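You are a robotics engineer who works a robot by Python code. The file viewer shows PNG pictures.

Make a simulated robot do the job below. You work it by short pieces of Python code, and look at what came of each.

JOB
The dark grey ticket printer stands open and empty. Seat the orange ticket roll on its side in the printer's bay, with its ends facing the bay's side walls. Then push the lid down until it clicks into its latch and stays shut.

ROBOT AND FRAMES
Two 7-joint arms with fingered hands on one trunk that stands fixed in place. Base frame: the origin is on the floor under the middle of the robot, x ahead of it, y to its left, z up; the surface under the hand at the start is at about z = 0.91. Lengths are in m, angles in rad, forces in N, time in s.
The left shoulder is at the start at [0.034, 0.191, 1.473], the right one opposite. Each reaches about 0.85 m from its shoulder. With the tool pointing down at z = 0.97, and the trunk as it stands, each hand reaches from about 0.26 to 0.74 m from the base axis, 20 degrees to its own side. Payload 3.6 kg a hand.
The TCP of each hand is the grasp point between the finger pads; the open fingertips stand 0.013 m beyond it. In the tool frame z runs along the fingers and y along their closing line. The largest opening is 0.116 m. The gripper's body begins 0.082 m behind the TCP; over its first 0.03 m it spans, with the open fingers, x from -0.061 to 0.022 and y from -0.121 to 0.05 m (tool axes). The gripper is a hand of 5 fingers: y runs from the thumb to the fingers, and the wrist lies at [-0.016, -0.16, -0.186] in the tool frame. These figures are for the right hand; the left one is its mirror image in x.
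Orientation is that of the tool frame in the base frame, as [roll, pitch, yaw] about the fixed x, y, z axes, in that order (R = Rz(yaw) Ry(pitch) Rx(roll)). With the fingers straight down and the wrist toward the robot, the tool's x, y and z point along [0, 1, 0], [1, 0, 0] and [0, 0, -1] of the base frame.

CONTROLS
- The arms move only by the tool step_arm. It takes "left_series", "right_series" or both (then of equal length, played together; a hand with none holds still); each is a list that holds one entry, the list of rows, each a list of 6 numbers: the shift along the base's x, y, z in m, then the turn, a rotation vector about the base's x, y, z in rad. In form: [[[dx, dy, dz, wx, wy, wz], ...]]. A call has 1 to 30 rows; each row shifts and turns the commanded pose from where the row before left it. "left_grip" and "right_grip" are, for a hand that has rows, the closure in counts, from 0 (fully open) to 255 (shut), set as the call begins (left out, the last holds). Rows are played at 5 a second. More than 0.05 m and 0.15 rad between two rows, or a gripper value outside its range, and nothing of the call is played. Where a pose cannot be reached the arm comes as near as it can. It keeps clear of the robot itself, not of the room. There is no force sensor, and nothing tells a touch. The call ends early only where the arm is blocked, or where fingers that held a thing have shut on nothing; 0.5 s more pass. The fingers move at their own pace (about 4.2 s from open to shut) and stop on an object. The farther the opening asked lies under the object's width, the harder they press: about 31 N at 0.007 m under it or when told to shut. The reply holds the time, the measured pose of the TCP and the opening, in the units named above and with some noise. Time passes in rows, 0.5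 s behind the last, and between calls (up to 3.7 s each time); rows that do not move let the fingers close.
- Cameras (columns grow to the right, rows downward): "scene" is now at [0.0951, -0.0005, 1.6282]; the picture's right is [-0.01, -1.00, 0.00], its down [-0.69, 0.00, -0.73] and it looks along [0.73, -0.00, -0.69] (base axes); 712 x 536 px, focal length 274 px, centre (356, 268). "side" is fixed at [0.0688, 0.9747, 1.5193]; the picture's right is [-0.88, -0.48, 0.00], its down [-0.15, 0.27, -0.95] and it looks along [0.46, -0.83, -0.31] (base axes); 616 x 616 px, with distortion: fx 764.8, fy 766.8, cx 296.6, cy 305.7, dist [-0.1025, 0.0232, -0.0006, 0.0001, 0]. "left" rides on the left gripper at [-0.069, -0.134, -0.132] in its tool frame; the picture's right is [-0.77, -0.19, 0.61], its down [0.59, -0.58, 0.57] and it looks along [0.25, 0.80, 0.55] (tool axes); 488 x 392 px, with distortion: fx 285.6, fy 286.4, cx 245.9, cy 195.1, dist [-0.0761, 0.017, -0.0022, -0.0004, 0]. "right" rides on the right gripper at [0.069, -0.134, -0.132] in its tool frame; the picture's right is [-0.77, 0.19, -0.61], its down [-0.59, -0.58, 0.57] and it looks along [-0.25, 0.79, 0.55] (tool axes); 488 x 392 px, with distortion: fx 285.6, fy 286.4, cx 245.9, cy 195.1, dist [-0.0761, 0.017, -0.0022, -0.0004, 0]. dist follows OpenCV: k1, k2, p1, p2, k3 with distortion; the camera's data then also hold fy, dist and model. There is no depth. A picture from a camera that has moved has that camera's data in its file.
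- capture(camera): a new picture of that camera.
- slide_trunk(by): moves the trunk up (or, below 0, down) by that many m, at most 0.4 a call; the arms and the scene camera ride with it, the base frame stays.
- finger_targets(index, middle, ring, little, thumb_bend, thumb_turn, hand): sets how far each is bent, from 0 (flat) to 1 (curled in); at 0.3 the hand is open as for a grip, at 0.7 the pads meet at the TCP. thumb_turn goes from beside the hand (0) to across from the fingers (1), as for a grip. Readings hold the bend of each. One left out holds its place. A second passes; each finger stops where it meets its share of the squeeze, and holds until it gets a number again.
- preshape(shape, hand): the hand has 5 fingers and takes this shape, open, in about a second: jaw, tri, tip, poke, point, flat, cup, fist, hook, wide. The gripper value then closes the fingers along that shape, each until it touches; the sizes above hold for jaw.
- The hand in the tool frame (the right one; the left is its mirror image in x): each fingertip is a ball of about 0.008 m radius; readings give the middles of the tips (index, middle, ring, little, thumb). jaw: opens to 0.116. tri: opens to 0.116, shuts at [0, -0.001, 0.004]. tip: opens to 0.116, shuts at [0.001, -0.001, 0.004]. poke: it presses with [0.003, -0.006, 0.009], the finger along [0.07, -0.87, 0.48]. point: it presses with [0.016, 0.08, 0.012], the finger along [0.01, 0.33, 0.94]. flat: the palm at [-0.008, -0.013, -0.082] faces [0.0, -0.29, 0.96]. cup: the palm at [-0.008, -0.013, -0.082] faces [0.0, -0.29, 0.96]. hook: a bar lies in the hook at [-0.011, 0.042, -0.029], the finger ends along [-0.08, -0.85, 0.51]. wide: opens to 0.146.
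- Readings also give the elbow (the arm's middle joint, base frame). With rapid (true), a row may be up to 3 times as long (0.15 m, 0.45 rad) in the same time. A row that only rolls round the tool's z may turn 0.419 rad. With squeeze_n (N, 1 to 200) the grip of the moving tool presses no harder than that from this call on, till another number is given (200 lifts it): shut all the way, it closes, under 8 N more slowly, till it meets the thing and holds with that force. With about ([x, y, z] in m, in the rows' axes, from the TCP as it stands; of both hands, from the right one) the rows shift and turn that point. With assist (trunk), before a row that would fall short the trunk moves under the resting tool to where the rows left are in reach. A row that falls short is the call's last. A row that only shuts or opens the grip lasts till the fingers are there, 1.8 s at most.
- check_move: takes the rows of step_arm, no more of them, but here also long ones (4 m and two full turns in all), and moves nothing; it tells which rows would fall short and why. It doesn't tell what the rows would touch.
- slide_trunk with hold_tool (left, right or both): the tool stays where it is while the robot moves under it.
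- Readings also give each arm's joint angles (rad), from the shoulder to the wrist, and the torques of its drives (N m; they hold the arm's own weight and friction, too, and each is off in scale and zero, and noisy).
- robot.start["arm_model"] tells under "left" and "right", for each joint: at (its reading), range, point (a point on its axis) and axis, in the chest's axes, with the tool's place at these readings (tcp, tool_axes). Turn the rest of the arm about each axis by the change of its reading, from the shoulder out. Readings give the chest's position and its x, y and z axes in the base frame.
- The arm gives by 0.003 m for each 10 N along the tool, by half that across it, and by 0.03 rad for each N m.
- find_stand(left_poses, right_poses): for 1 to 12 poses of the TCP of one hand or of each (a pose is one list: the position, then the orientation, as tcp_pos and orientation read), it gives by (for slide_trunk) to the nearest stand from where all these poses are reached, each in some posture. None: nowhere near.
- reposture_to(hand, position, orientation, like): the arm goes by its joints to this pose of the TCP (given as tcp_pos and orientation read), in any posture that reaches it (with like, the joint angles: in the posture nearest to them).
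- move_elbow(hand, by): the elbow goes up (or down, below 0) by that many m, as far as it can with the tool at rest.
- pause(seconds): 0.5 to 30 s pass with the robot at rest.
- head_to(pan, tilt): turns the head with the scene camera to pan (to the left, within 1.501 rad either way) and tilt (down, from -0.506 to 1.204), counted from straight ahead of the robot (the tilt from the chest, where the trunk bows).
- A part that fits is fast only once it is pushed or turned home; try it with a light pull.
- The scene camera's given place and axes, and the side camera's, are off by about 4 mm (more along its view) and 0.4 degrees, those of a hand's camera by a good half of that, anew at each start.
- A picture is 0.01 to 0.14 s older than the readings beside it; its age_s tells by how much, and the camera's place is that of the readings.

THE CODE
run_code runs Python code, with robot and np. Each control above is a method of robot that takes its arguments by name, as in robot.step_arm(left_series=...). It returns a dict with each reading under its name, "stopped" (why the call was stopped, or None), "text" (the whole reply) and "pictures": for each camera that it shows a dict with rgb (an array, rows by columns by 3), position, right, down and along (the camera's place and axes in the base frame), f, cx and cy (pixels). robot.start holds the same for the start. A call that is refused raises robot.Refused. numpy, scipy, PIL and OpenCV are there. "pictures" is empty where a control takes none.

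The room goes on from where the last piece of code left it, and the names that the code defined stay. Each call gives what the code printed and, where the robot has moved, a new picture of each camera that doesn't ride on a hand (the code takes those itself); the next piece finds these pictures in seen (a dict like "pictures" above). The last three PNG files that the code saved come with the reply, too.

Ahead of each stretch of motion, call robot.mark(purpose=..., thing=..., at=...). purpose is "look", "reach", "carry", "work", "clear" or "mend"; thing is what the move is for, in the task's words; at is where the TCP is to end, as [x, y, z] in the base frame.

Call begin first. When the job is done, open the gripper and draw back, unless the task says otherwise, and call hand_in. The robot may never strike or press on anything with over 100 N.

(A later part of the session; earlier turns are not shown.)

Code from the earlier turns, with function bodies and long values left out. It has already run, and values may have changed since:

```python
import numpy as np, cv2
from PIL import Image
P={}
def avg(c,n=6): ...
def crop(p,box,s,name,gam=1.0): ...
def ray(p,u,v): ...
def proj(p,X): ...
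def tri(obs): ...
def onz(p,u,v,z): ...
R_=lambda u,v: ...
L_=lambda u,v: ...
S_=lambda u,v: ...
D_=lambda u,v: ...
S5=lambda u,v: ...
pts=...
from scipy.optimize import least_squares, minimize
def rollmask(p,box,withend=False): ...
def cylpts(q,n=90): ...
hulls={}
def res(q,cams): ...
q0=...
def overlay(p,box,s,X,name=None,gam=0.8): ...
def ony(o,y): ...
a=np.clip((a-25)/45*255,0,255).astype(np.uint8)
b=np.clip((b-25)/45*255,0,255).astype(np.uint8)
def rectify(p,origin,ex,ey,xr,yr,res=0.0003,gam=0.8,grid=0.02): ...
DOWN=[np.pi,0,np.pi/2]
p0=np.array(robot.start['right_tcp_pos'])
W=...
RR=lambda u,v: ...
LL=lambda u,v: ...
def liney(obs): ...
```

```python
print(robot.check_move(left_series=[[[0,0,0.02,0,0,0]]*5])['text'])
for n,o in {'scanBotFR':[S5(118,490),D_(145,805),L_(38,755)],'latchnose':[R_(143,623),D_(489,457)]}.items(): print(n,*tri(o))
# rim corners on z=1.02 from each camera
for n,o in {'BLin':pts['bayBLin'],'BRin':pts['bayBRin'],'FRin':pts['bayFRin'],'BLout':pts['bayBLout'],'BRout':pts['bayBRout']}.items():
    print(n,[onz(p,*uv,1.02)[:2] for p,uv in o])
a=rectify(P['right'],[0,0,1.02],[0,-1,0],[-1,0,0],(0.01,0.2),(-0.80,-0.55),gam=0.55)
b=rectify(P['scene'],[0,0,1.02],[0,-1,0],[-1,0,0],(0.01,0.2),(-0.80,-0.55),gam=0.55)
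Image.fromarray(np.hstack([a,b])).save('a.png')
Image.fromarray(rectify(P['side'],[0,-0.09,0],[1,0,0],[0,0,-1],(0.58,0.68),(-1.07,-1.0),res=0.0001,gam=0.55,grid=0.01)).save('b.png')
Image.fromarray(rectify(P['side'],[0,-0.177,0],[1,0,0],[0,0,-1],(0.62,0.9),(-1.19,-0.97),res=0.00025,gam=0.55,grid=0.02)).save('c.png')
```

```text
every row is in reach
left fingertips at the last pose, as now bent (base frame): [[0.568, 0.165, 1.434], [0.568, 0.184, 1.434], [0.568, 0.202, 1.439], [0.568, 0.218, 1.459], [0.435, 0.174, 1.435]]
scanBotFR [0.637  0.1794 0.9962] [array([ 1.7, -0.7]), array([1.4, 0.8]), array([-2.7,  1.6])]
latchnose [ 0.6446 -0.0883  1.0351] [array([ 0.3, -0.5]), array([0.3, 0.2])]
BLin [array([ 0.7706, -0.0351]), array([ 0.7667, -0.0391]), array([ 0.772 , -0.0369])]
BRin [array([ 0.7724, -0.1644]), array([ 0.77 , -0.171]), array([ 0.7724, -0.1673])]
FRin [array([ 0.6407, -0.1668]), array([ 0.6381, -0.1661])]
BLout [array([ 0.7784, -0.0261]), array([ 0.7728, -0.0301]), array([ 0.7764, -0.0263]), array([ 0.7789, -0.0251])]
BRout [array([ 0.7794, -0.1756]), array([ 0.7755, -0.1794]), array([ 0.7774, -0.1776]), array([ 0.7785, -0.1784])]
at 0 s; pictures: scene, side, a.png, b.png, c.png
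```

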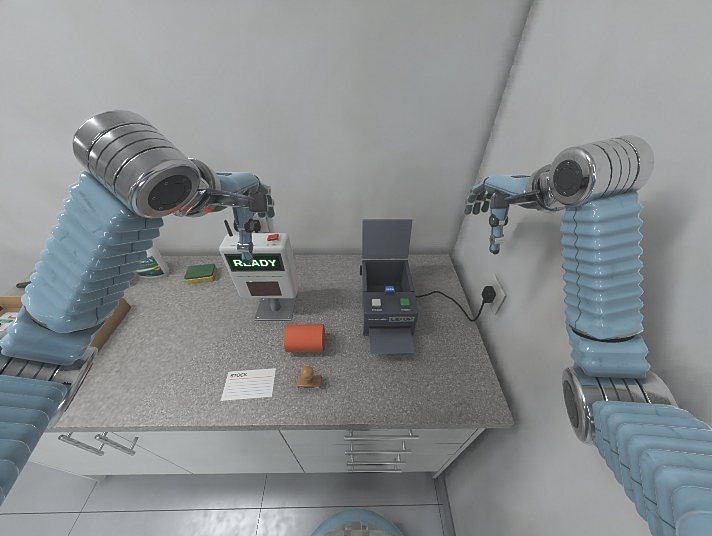

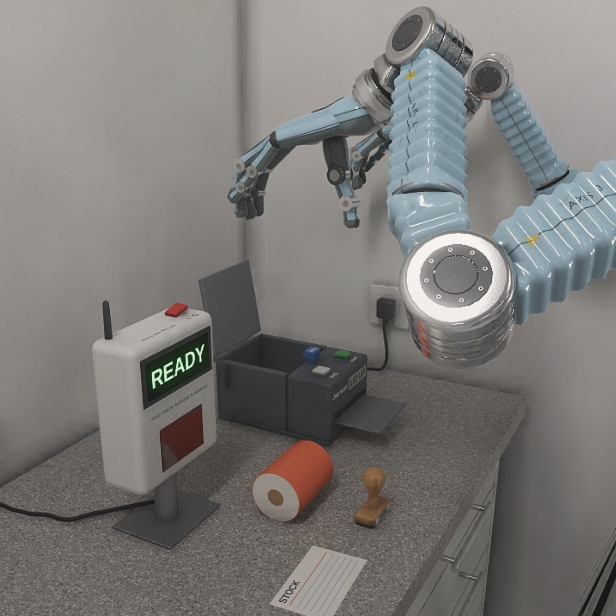

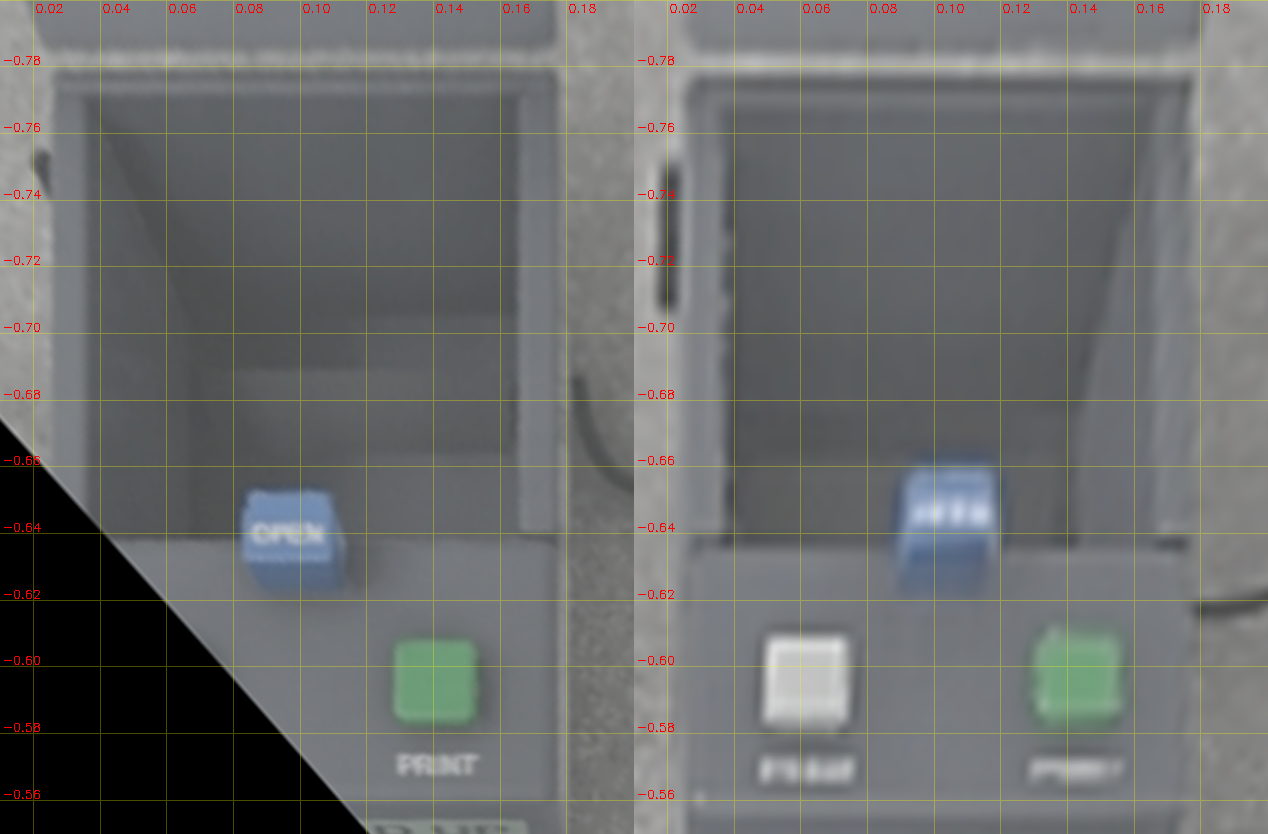

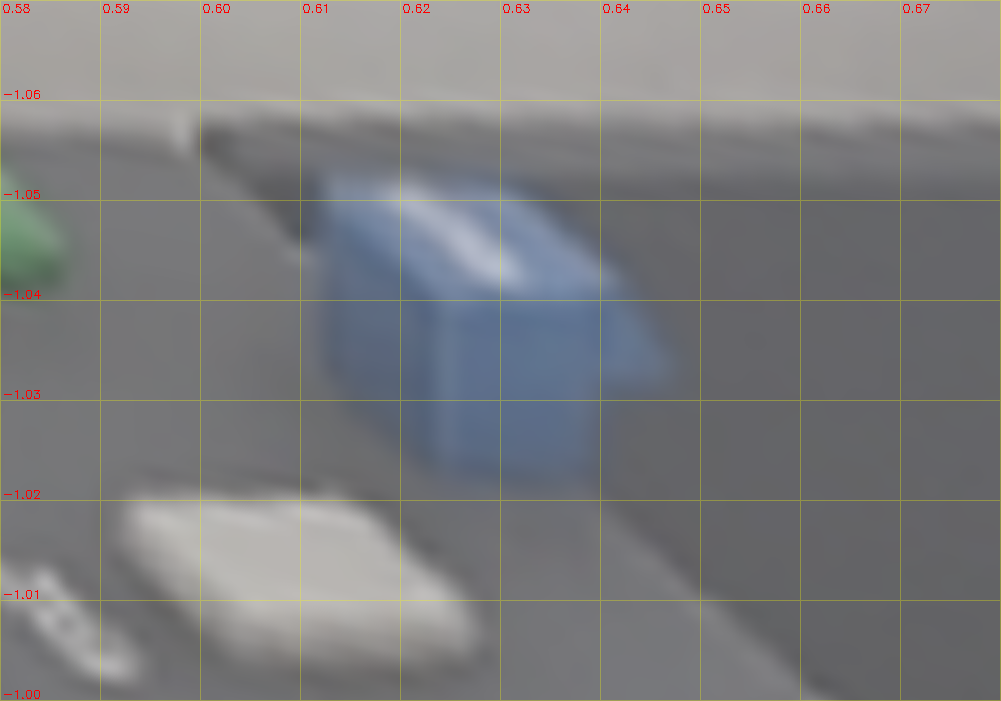

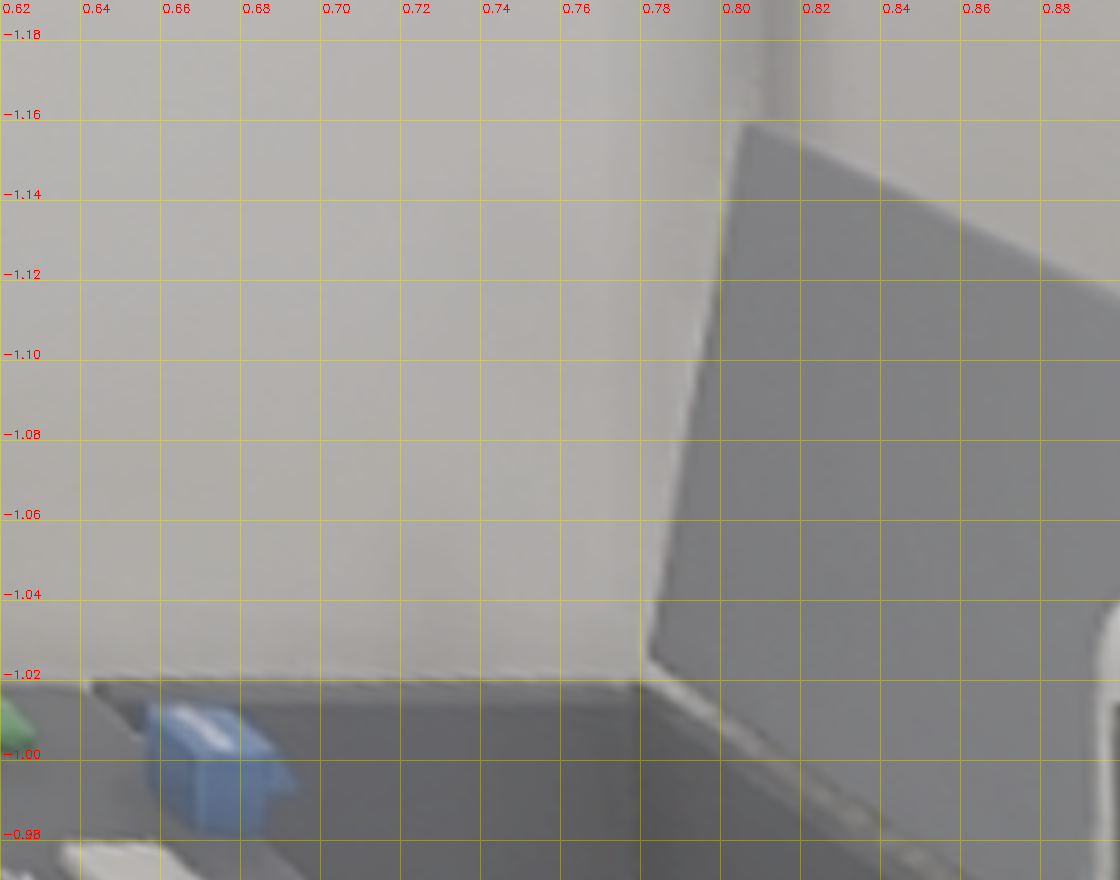

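```python
from scipy.spatial.transform import Rotation as Rot
from scipy.interpolate import PchipInterpolator, CubicSpline
R0=Rot.from_euler('xyz',DOWN)
last=robot.start
def show(r):
    for k in ['stopped','time_s','right_tcp_pos','right_orientation','right_gripper_width','right_bend','right_fingertips','right_joint angles','right_joint torques','right_elbow','left_tcp_pos','chest position']: print(k,np.array(r[k]).tolist())
def pose(r): return np.array(r['right_tcp_pos']),Rot.from_euler('xyz',r['right_orientation'])
def plan(wps,n,start=None,ease=True):
    # wps: [x,y,z,(rx,ry,rz relative to fingers-down)]
    p,R=start if start is not None else cmd
    W=[np.r_[p,(R*R0.inv()).as_rotvec()]]+[np.r_[w,np.zeros(6-len(w))] for w in wps]
    W=np.array(W);d=np.linalg.norm(np.diff(W,axis=0)*[1,1,1,.2,.2,.2],axis=1)+1e-6
    s=np.r_[0,np.cumsum(d)]/d.sum();f=PchipInterpolator(s,W)
    t=np.linspace(0,1,n+1);u=(1-np.cos(np.pi*t))/2 if ease else t
    Q=f(u);rows=[]
    for a,b in zip(Q[:-1],Q[1:]):
        rows.append(np.r_[b[:3]-a[:3],(Rot.from_rotvec(b[3:])*Rot.from_rotvec(a[3:]).inv()).as_rotvec()].tolist())
    return rows,(Q[-1,:3].copy(),Rot.from_rotvec(Q[-1,3:])*R0)
def go(wps,n,ease=True,**kw):
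    global last,cmd
    rows,end=plan(wps,n,ease=ease)
    c=robot.check_move(right_series=[rows])['text']
    if not c.startswith('every row'): print('NOT MOVED',c);return None
    last=robot.step_arm(right_series=[rows],**kw)
    cmd=end if last['stopped'] is None else pose(last)
    show(last);return last
robot.mark(purpose='reach',thing='orange ticket roll',at=[0.531,0.158,0.95])
last=robot.slide_trunk(by=-0.08,hold_tool='left');show(last);print(last['chest axes'])
cmd=pose(last)
if last['stopped'] is None:
    go([[0.54,-0.03,1.15],[0.531,0.125,1.075],[0.531,0.158,1.015]],17,right_grip=30)
C={c:avg(c,4) for c in P}
Image.fromarray(np.hstack([C['left']['rgb'],C['right']['rgb']])).resize((1952,784),Image.BICUBIC).save('a.png')
Image.fromarray(rectify(C['side'],last['right_tcp_pos'],[1,0,0],[0,0,-1],(-0.18,0.14),(-0.16,0.12))).save('b.png')
```

```text
stopped the arm was blocked; the commanded pose is now the measured one
time_s 1.6
right_tcp_pos [0.5616, -0.2586, 1.2494]
right_orientation [-3.141, 0.002, 1.571]
right_gripper_width 0.1163
right_bend [0.3, 0.3, 0.3, 0.3, 0.3, 0.98]
right_fingertips [[0.0088, 0.0658, 0.005], [-0.01, 0.0655, 0.0049], [-0.0279, 0.0655, -0.0005], [-0.044, 0.0658, -0.0188], [0.0002, -0.0668, 0.0035]]
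right_joint angles [0.595, 0.557, 0.105, 1.986, 0.478, -1.721, 0.267]
right_joint torques [14.85, 6.02, 2.33, 4.99, -0.53, 1.34, 0.01]
right_elbow [0.2238, -0.3403, 1.2131]
left_tcp_pos [0.5027, 0.1732, 1.341]
chest position [0.0022, 0.0007, 1.4104]
[[1.0, 0.0001, -0.0078], [-0.0001, 1.0, 0.0], [0.0078, 0.0, 1.0]]
at 2 s; pictures: scene, side, a.png, b.png
```

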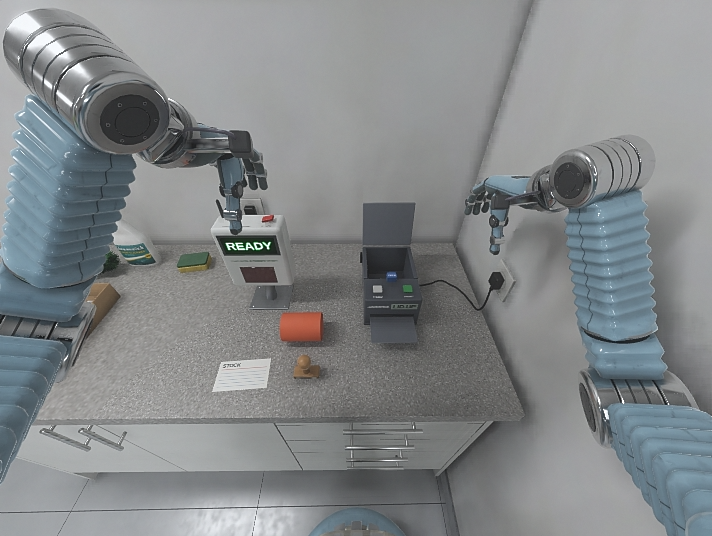

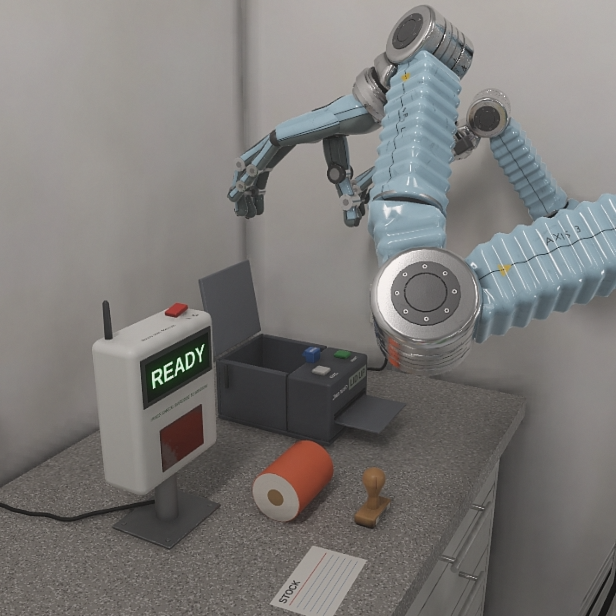

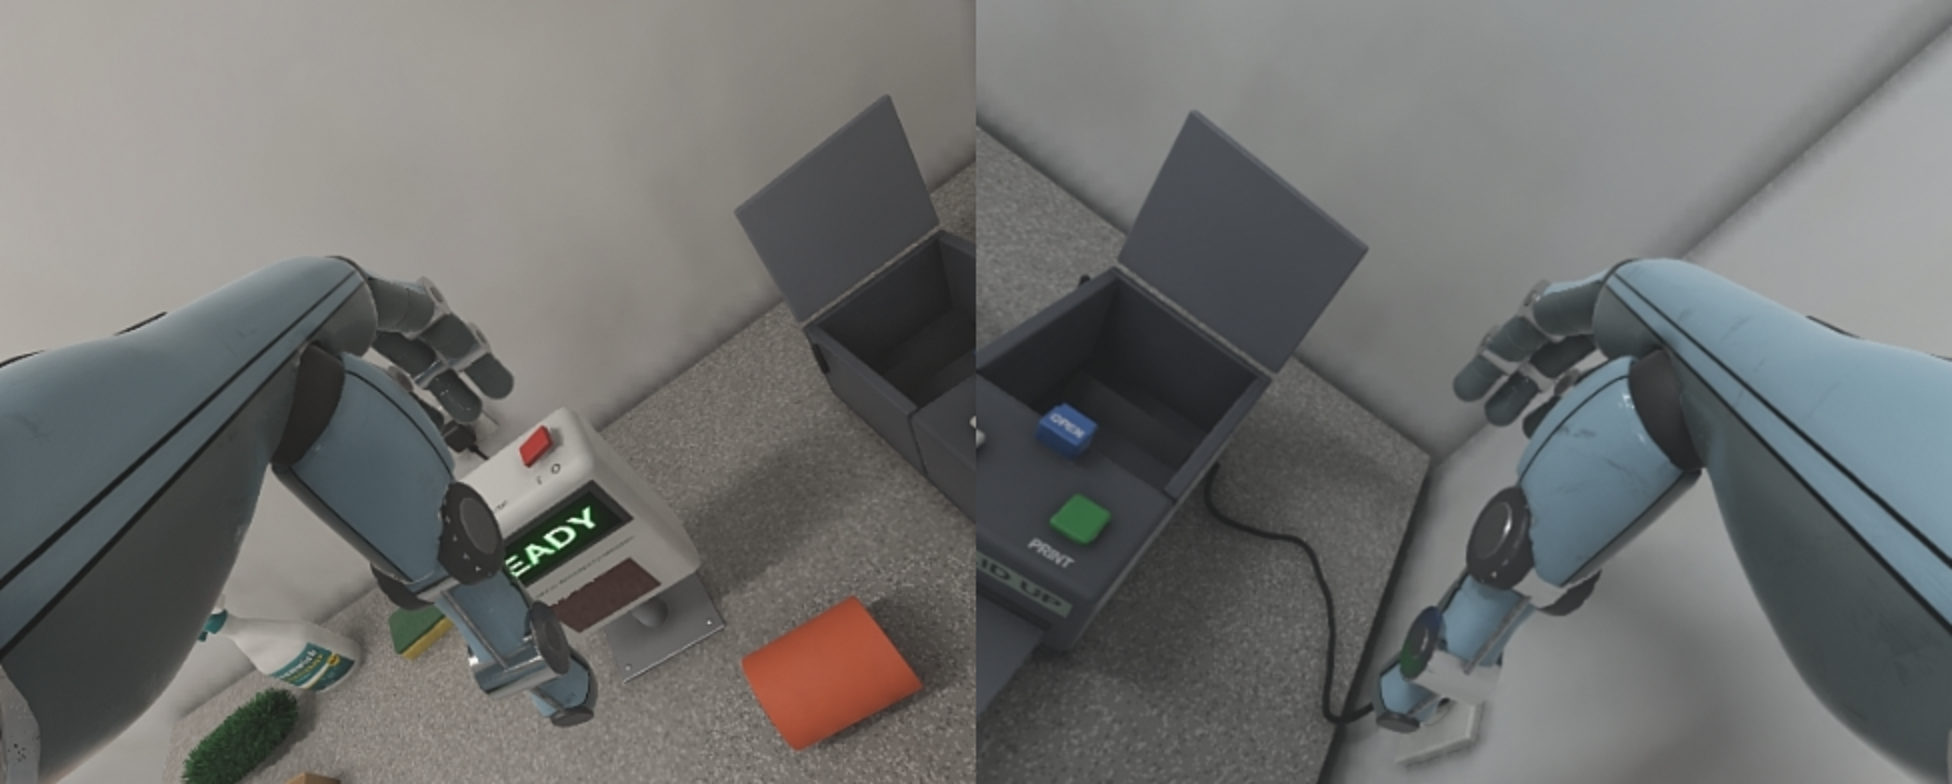

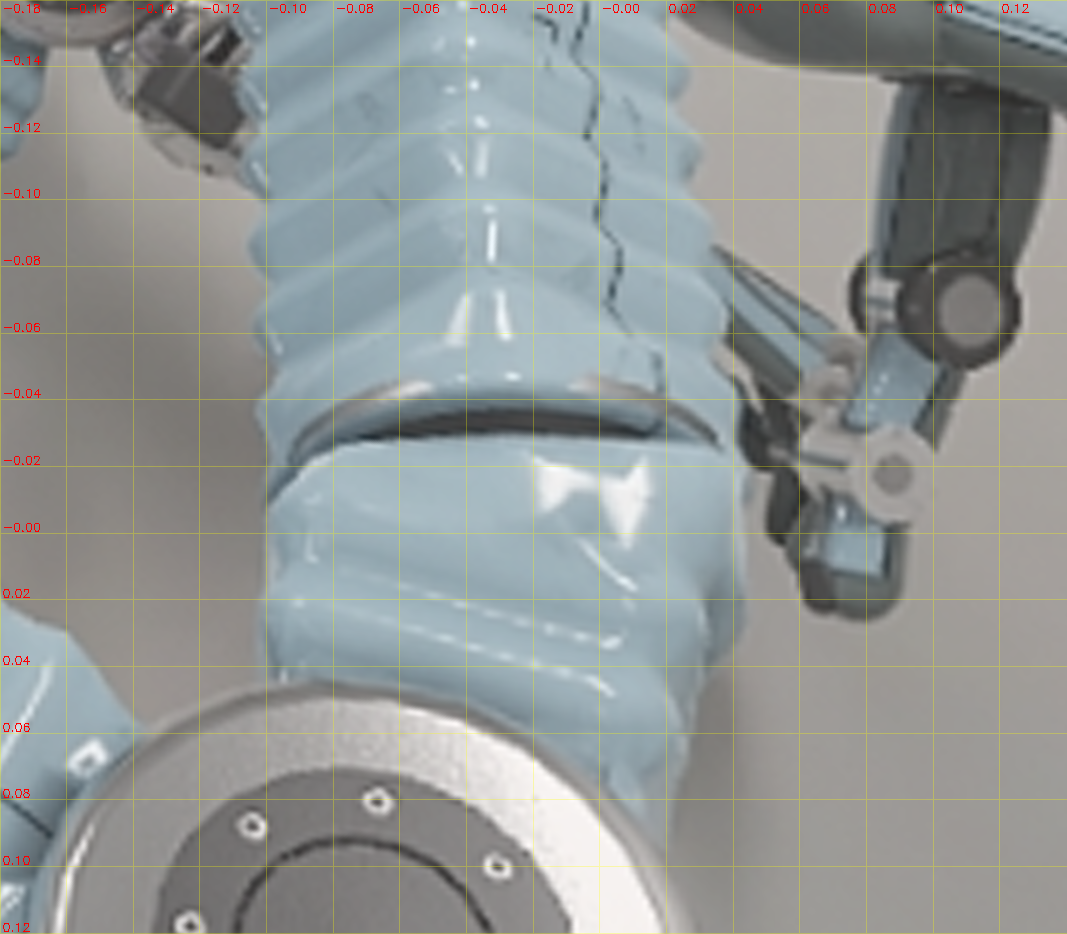

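```python
print(last['text'])
W=np.array([cmd[0],[0.531,0.0,1.13],[0.531,0.158,1.05],[0.531,0.158,0.947],[0.531,0.12,1.1],[0.705,-0.085,1.1],[0.705,-0.085,0.965],[0.70,-0.085,1.19],[0.77,-0.085,1.19],[0.77,-0.085,1.135],[0.60,-0.085,1.04]])
print(robot.check_move(right_series=[[list(d)+[0,0,0] for d in np.diff(W,axis=0)]])['text'])
```

```text
time_s: 1.6
left_tcp_pos: [0.5027, 0.1732, 1.341]
left_orientation: [-3.14, 0.0, 1.572]
left_gripper_width: 0.1159
left_shape: jaw
left_bend: [0.3, 0.3, 0.3, 0.3, 0.3, 0.98]
left_fingertips: [[-0.009, 0.0654, 0.005], [0.0107, 0.0654, 0.0056], [0.0275, 0.0669, 0.0], [0.0445, 0.0664, -0.0198], [0.0008, -0.0676, 0.0036]]
left_joint angles: [0.89, 0.754, -0.159, 2.206, 0.723, -1.995, 0.763]
left_joint torques: [11.38, 4.56, 5.3, 0.79, -1.05, 1.15, 0.13]
left_elbow: [0.2734, 0.3607, 1.3066]
right_tcp_pos: [0.5616, -0.2586, 1.2494]
right_orientation: [-3.141, 0.002, 1.571]
right_gripper_width: 0.1163
right_shape: jaw
right_bend: [0.3, 0.3, 0.3, 0.3, 0.3, 0.98]
right_fingertips: [[0.0088, 0.0658, 0.005], [-0.01, 0.0655, 0.0049], [-0.0279, 0.0655, -0.0005], [-0.044, 0.0658, -0.0188], [0.0002, -0.0668, 0.0035]]
right_joint angles: [0.595, 0.557, 0.105, 1.986, 0.478, -1.721, 0.267]
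right_joint torques: [14.85, 6.02, 2.33, 4.99, -0.53, 1.34, 0.01]
right_elbow: [0.2238, -0.3403, 1.2131]
trunk travel left (down, up): [-0.603, 0.159]
chest position: [0.0022, 0.0007, 1.4104]
chest axes: [[1.0, 0.0001, -0.0078], [-0.0001, 1.0, 0.0], [0.0078, 0.0, 1.0]]
head pan, tilt: [-0.005, 0.756]
stopped: the arm was blocked; the commanded pose is now the measured one
every row is in reach
right fingertips at the last pose, as now bent (base frame): [[0.665, -0.077, 1.034], [0.665, -0.096, 1.034], [0.665, -0.114, 1.039], [0.665, -0.13, 1.059], [0.532, -0.086, 1.035]]
at 2 s; pictures: scene, side
```

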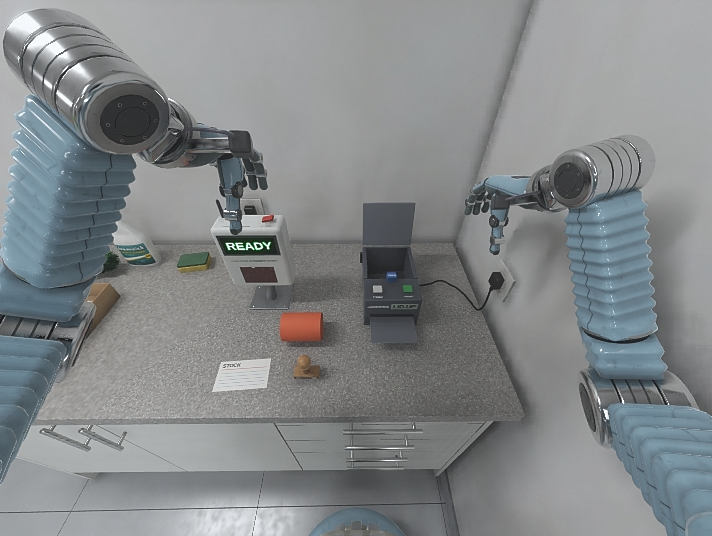

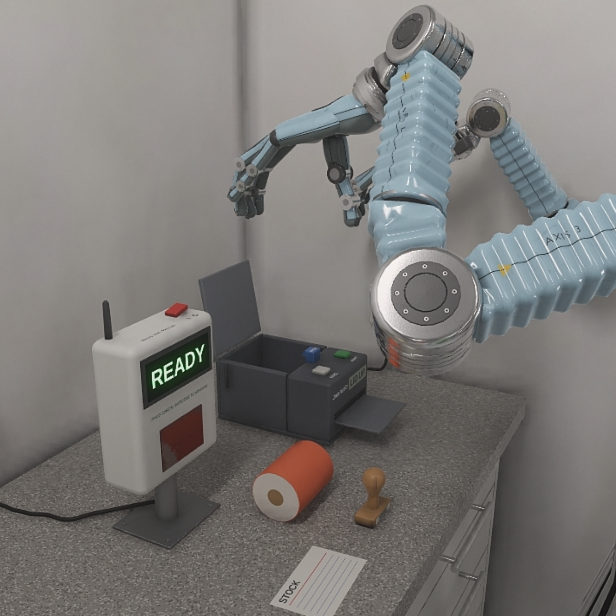

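```python
robot.mark(purpose='reach',thing='orange ticket roll',at=[0.531,0.158,0.95])
go([[0.54,-0.03,1.16],[0.531,0.125,1.075],[0.531,0.158,1.005]],17,right_grip=35)
C={c:avg(c,4) for c in P}
Image.fromarray(np.hstack([C['left']['rgb'],C['right']['rgb']])).resize((1952,784),Image.BICUBIC).save('a.png')
Image.fromarray(rectify(C['side'],last['right_tcp_pos'],[1,0,0],[0,0,-1],(-0.18,0.14),(-0.16,0.12))).save('b.png')
```

```text
stopped None
time_s 5.5
right_tcp_pos [0.5304, 0.1571, 1.0029]
right_orientation [-3.141, 0.002, 1.571]
right_gripper_width 0.1002
right_bend [0.36, 0.35, 0.36, 0.35, 0.35, 0.98]
right_fingertips [[0.009, 0.058, 0.0041], [-0.0105, 0.0585, 0.0037], [-0.0275, 0.0586, -0.0001], [-0.0439, 0.0611, -0.0179], [0.0003, -0.0585, 0.0038]]
right_joint angles [0.855, -0.017, -1.105, 1.246, -0.066, -1.349, 1.346]
right_joint torques [14.71, -3.28, 3.48, 5.66, -1.35, 0.49, -0.03]
right_elbow [0.2663, -0.1254, 1.2071]
left_tcp_pos [0.5024, 0.1739, 1.3397]
chest position [0.0028, -0.0001, 1.41]
at 5 s; pictures: scene, side, a.png, b.png
```

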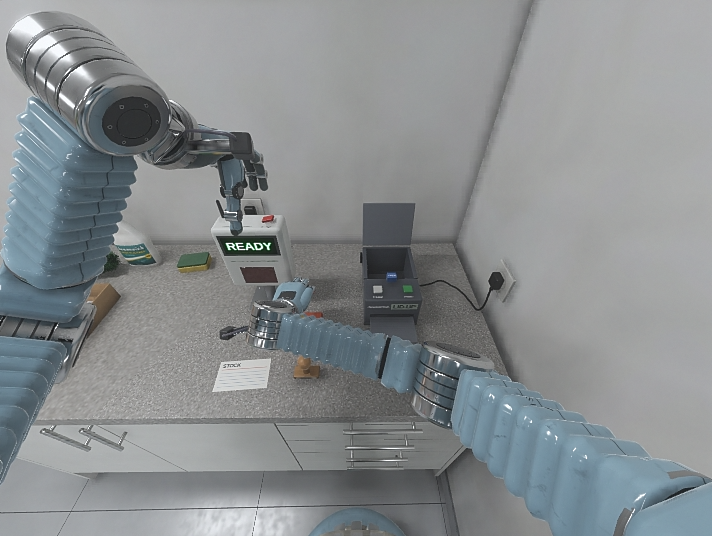

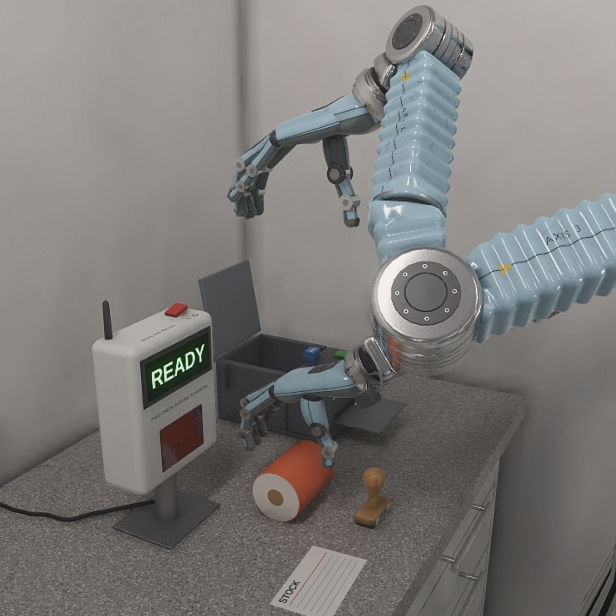

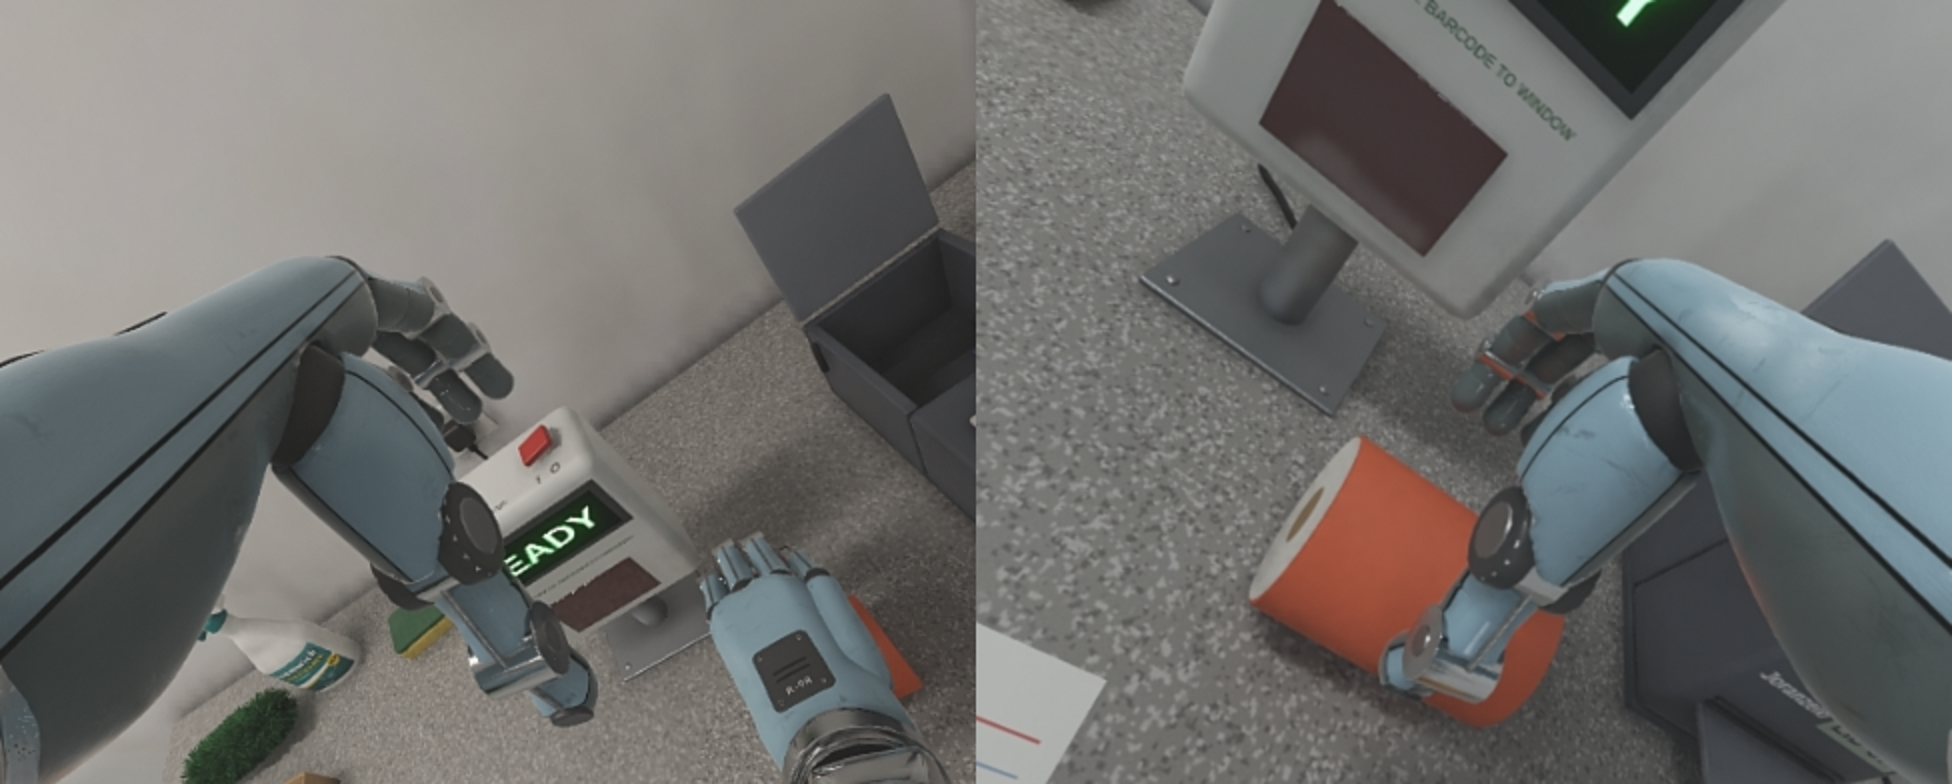

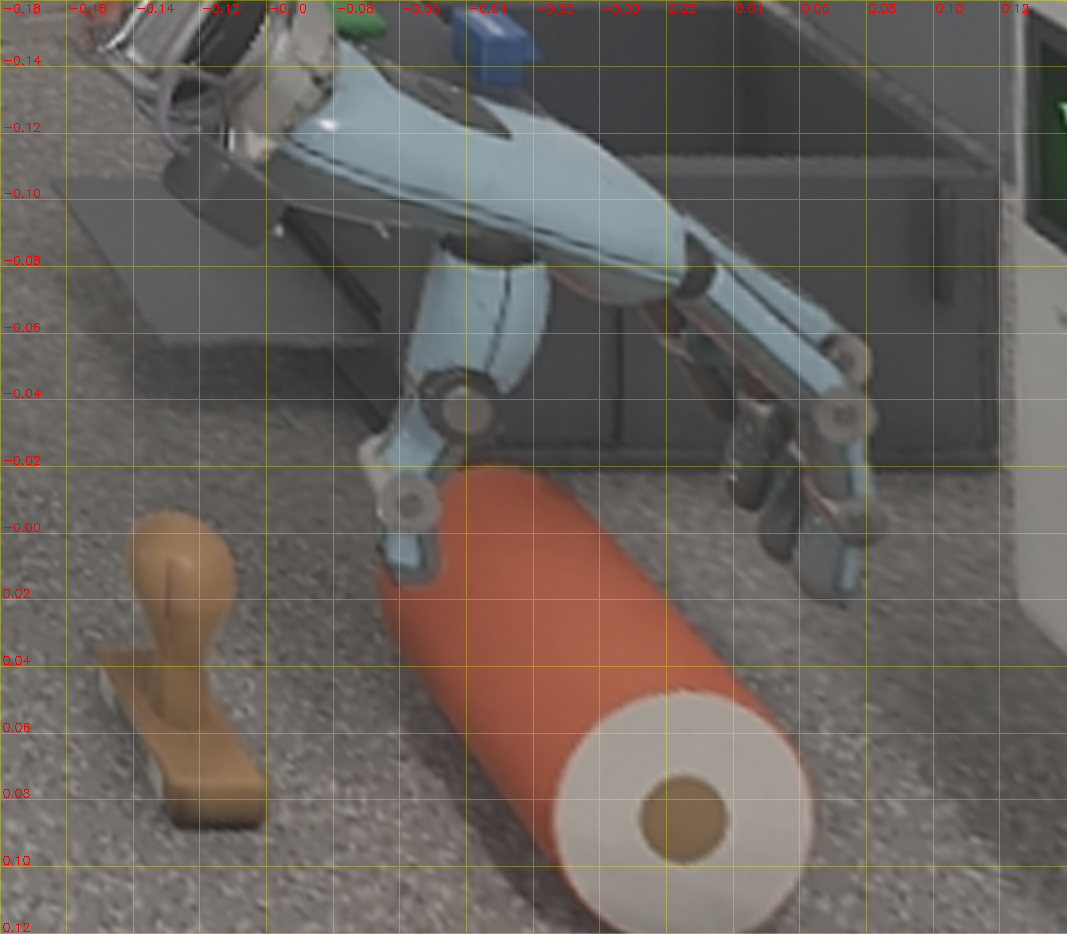

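```python
T=np.array(last['right_tcp_pos'])
def SR(u,v,C=C,T=T,x0=-0.18,z0=-0.16,res=0.0003):
    X=T+np.array([x0+u*res,0,-(z0+v*res)]);return (C['side'],proj(C['side'],X)[0])
RH=lambda u,v:(C['right'],((u-976)/2,v/2)); LH=lambda u,v:(C['left'],(u/2,v/2))
for n,o in {'thumbMCPdisc':[SR(462,410),RH(1494,530)],'thumbIPdisc':[SR(410,505),RH(1418,648)],'idxPIP':[SR(846,413),RH(1533,298)],'idxDIP':[SR(862,522),RH(1483,345)],'core':[SR(684,819),RH(1307,513)]}.items():
    X,e=tri(o);print(n,X,X-T,e)
a=overlay(C['right'],(120,130,320,380),4,np.vstack([cylpts([0.531,0.142,0.9465,0.015,0.0372,0.102])]+[T+R0.apply(t) for t in last['right_fingertips']]))
b=overlay(C['side'],(220,330,420,580),4,np.vstack([cylpts([0.531,0.142,0.9465,0.015,0.0372,0.102])]+[T+R0.apply(t) for t in last['right_fingertips']]))
Image.fromarray(np.hstack([a,b])).save('a.png')
Image.fromarray(rectify(C['left'],T+[0,0,0.052],[0,-1,0],[-1,0,0],(-0.06,0.09),(-0.11,0.04),res=0.0002,grid=0.01)).save('b.png')
```

```text
thumbMCPdisc [0.4817 0.1712 1.0481] [-0.0487  0.0141  0.0452] [array([0.1, 0.1]), array([ 0.3, -0.4])]
thumbIPdisc [0.4676 0.1653 1.016 ] [-0.0628  0.0082  0.0131] [array([1.2, 0.7]), array([ 1.3, -3.9])]
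idxPIP [0.5925 0.175  1.0496] [0.0621 0.0179 0.0467] [array([-0. , -0.1]), array([-0.,  0.])]
idxDIP [0.5978 0.1741 1.0169] [0.0674 0.017  0.014 ] [array([-0.,  0.]), array([ 0.1, -0.1])]
core [0.5349 0.1916 0.9426] [ 0.0045  0.0345 -0.0603] [array([0.1, 0.1]), array([ 0.2, -0.3])]
at 5 s; pictures: a.png, b.png
```

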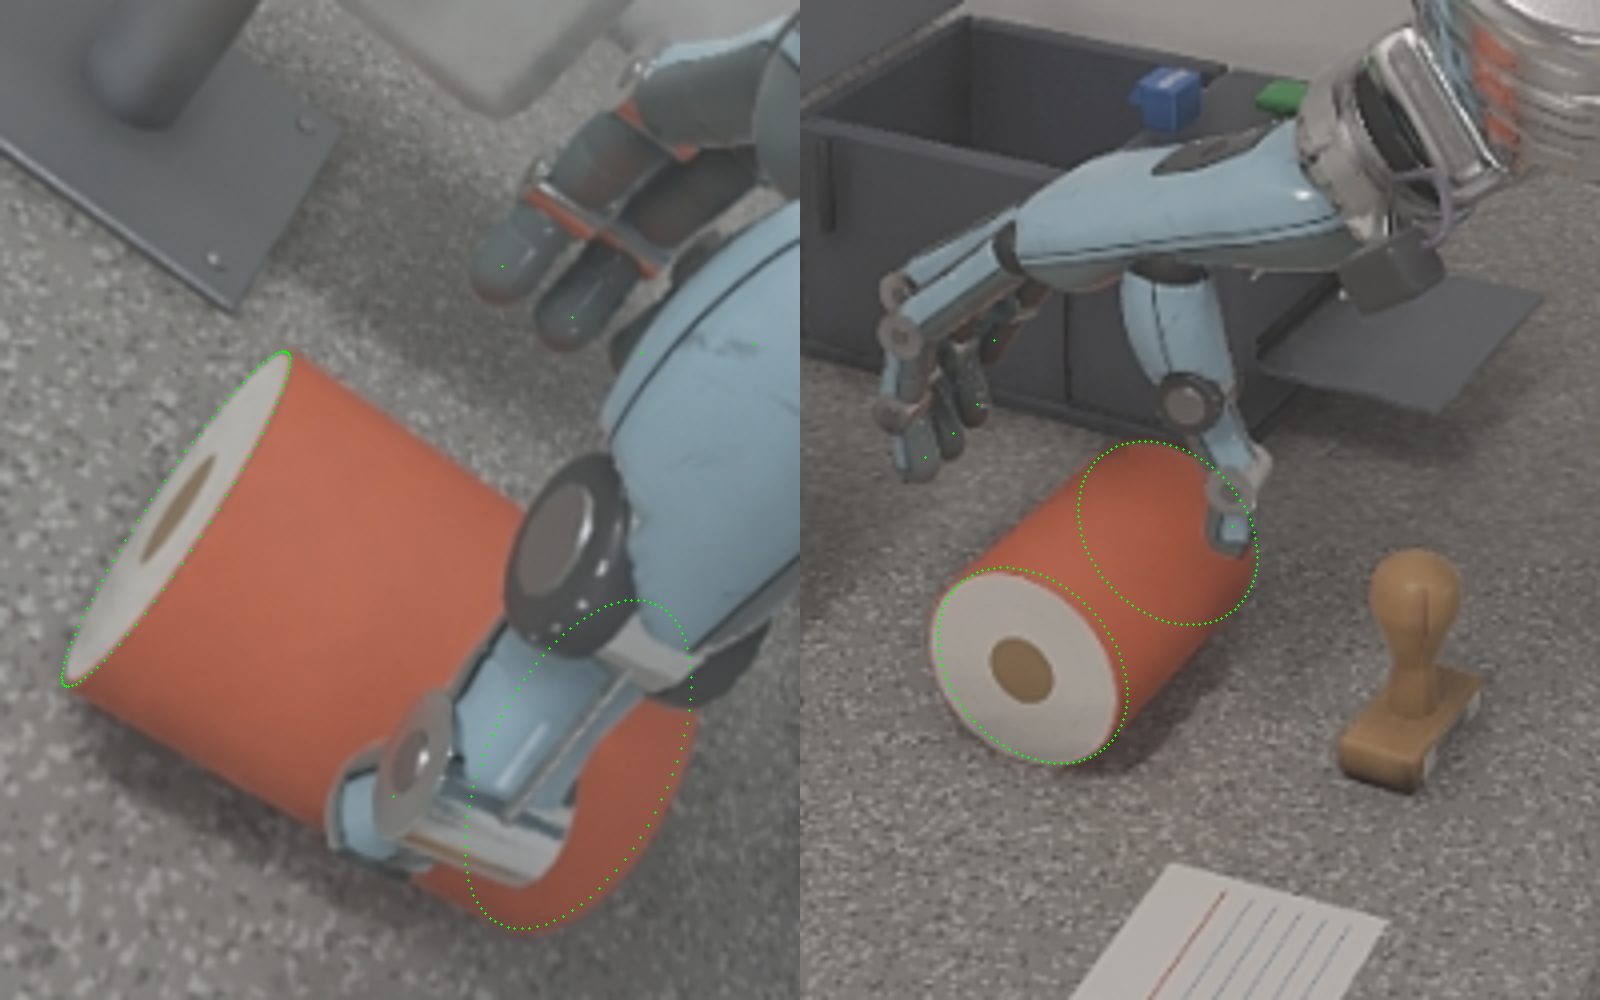

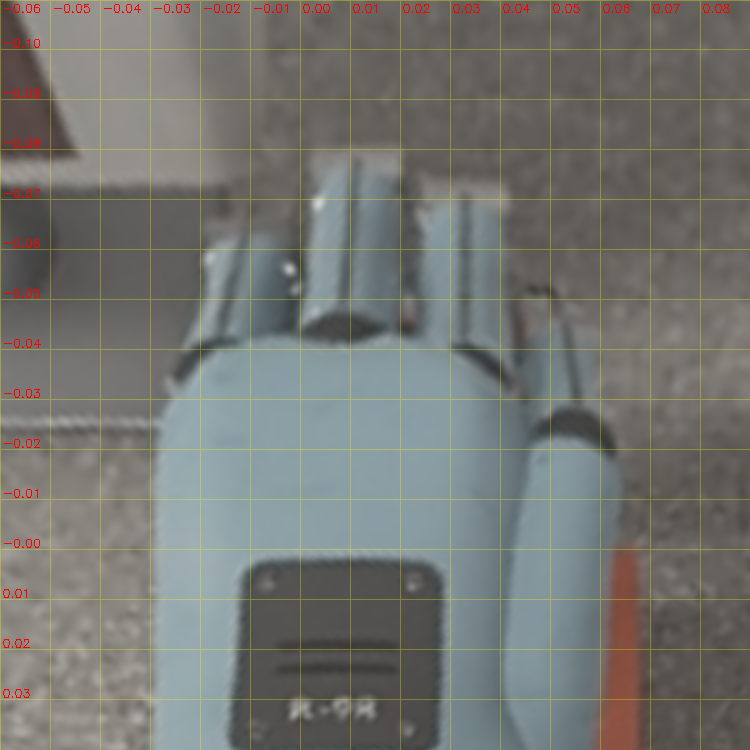

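```python
robot.mark(purpose='reach',thing='orange ticket roll',at=[0.532,0.166,0.951])
off=cmd[0]-T; print('cmd-meas',off)
g=np.array([0.5315,0.166,0.950])+off*0.7
go([[g[0],g[1],0.975,0,0,0.012],list(g)+[0,0,0.012]],6)
last=robot.step_arm(right_series=[[[0]*6]*2],right_grip=255,squeeze_n=22);show(last)
def look(n=4):
    global C,T
    C={c:avg(c,n) for c in P};T=np.array(last['right_tcp_pos'])
    Image.fromarray(np.hstack([C['left']['rgb'],C['right']['rgb']])).resize((1952,784),Image.BICUBIC).save('a.png')
    Image.fromarray(rectify(C['side'],T,[1,0,0],[0,0,-1],(-0.18,0.14),(-0.16,0.12))).save('b.png')
look()
Image.fromarray(rectify(C['left'],T+[0,0,0.052],[0,-1,0],[-1,0,0],(-0.06,0.09),(-0.11,0.04),res=0.0002,grid=0.01)).save('c.png')
```

```text
cmd-meas [0.0006 0.0009 0.0021]
stopped None
time_s 6.9
right_tcp_pos [0.5306, 0.1666, 0.9514]
right_orientation [3.141, 0.0, 1.581]
right_gripper_width 0.1002
right_bend [0.36, 0.35, 0.36, 0.35, 0.35, 0.98]
right_fingertips [[0.009, 0.058, 0.0041], [-0.0105, 0.0585, 0.0037], [-0.0275, 0.0586, -0.0001], [-0.0439, 0.0611, -0.0179], [0.0003, -0.0585, 0.0038]]
right_joint angles [0.958, -0.051, -1.354, 1.026, 0.059, -1.187, 1.576]
right_joint torques [15.17, -2.63, 3.3, 4.14, -1.3, 0.1, -0.04]
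right_elbow [0.2719, -0.112, 1.2286]
left_tcp_pos [0.5025, 0.1741, 1.3397]
chest position [0.0029, 0.0, 1.4103]
stopped None
time_s 8.8
right_tcp_pos [0.5305, 0.1663, 0.9517]
right_orientation [-3.141, 0.0, 1.583]
right_gripper_width 0.0853
right_bend [0.45, 0.44, 0.45, 0.49, 0.41, 0.99]
right_fingertips [[0.0081, 0.045, 0.0058], [-0.01, 0.045, 0.0031], [-0.0283, 0.0448, -0.0002], [-0.0439, 0.0408, -0.0166], [0.0001, -0.0489, 0.006]]
right_joint angles [0.958, -0.049, -1.354, 1.028, 0.061, -1.187, 1.573]
right_joint torques [15.41, -2.34, 3.56, 3.87, -1.35, 0.15, 0.09]
right_elbow [0.2719, -0.112, 1.2286]
left_tcp_pos [0.5024, 0.1739, 1.3396]
chest position [0.0027, -0.0002, 1.4103]
at 9 s; pictures: scene, side, a.png, b.png, c.png
```

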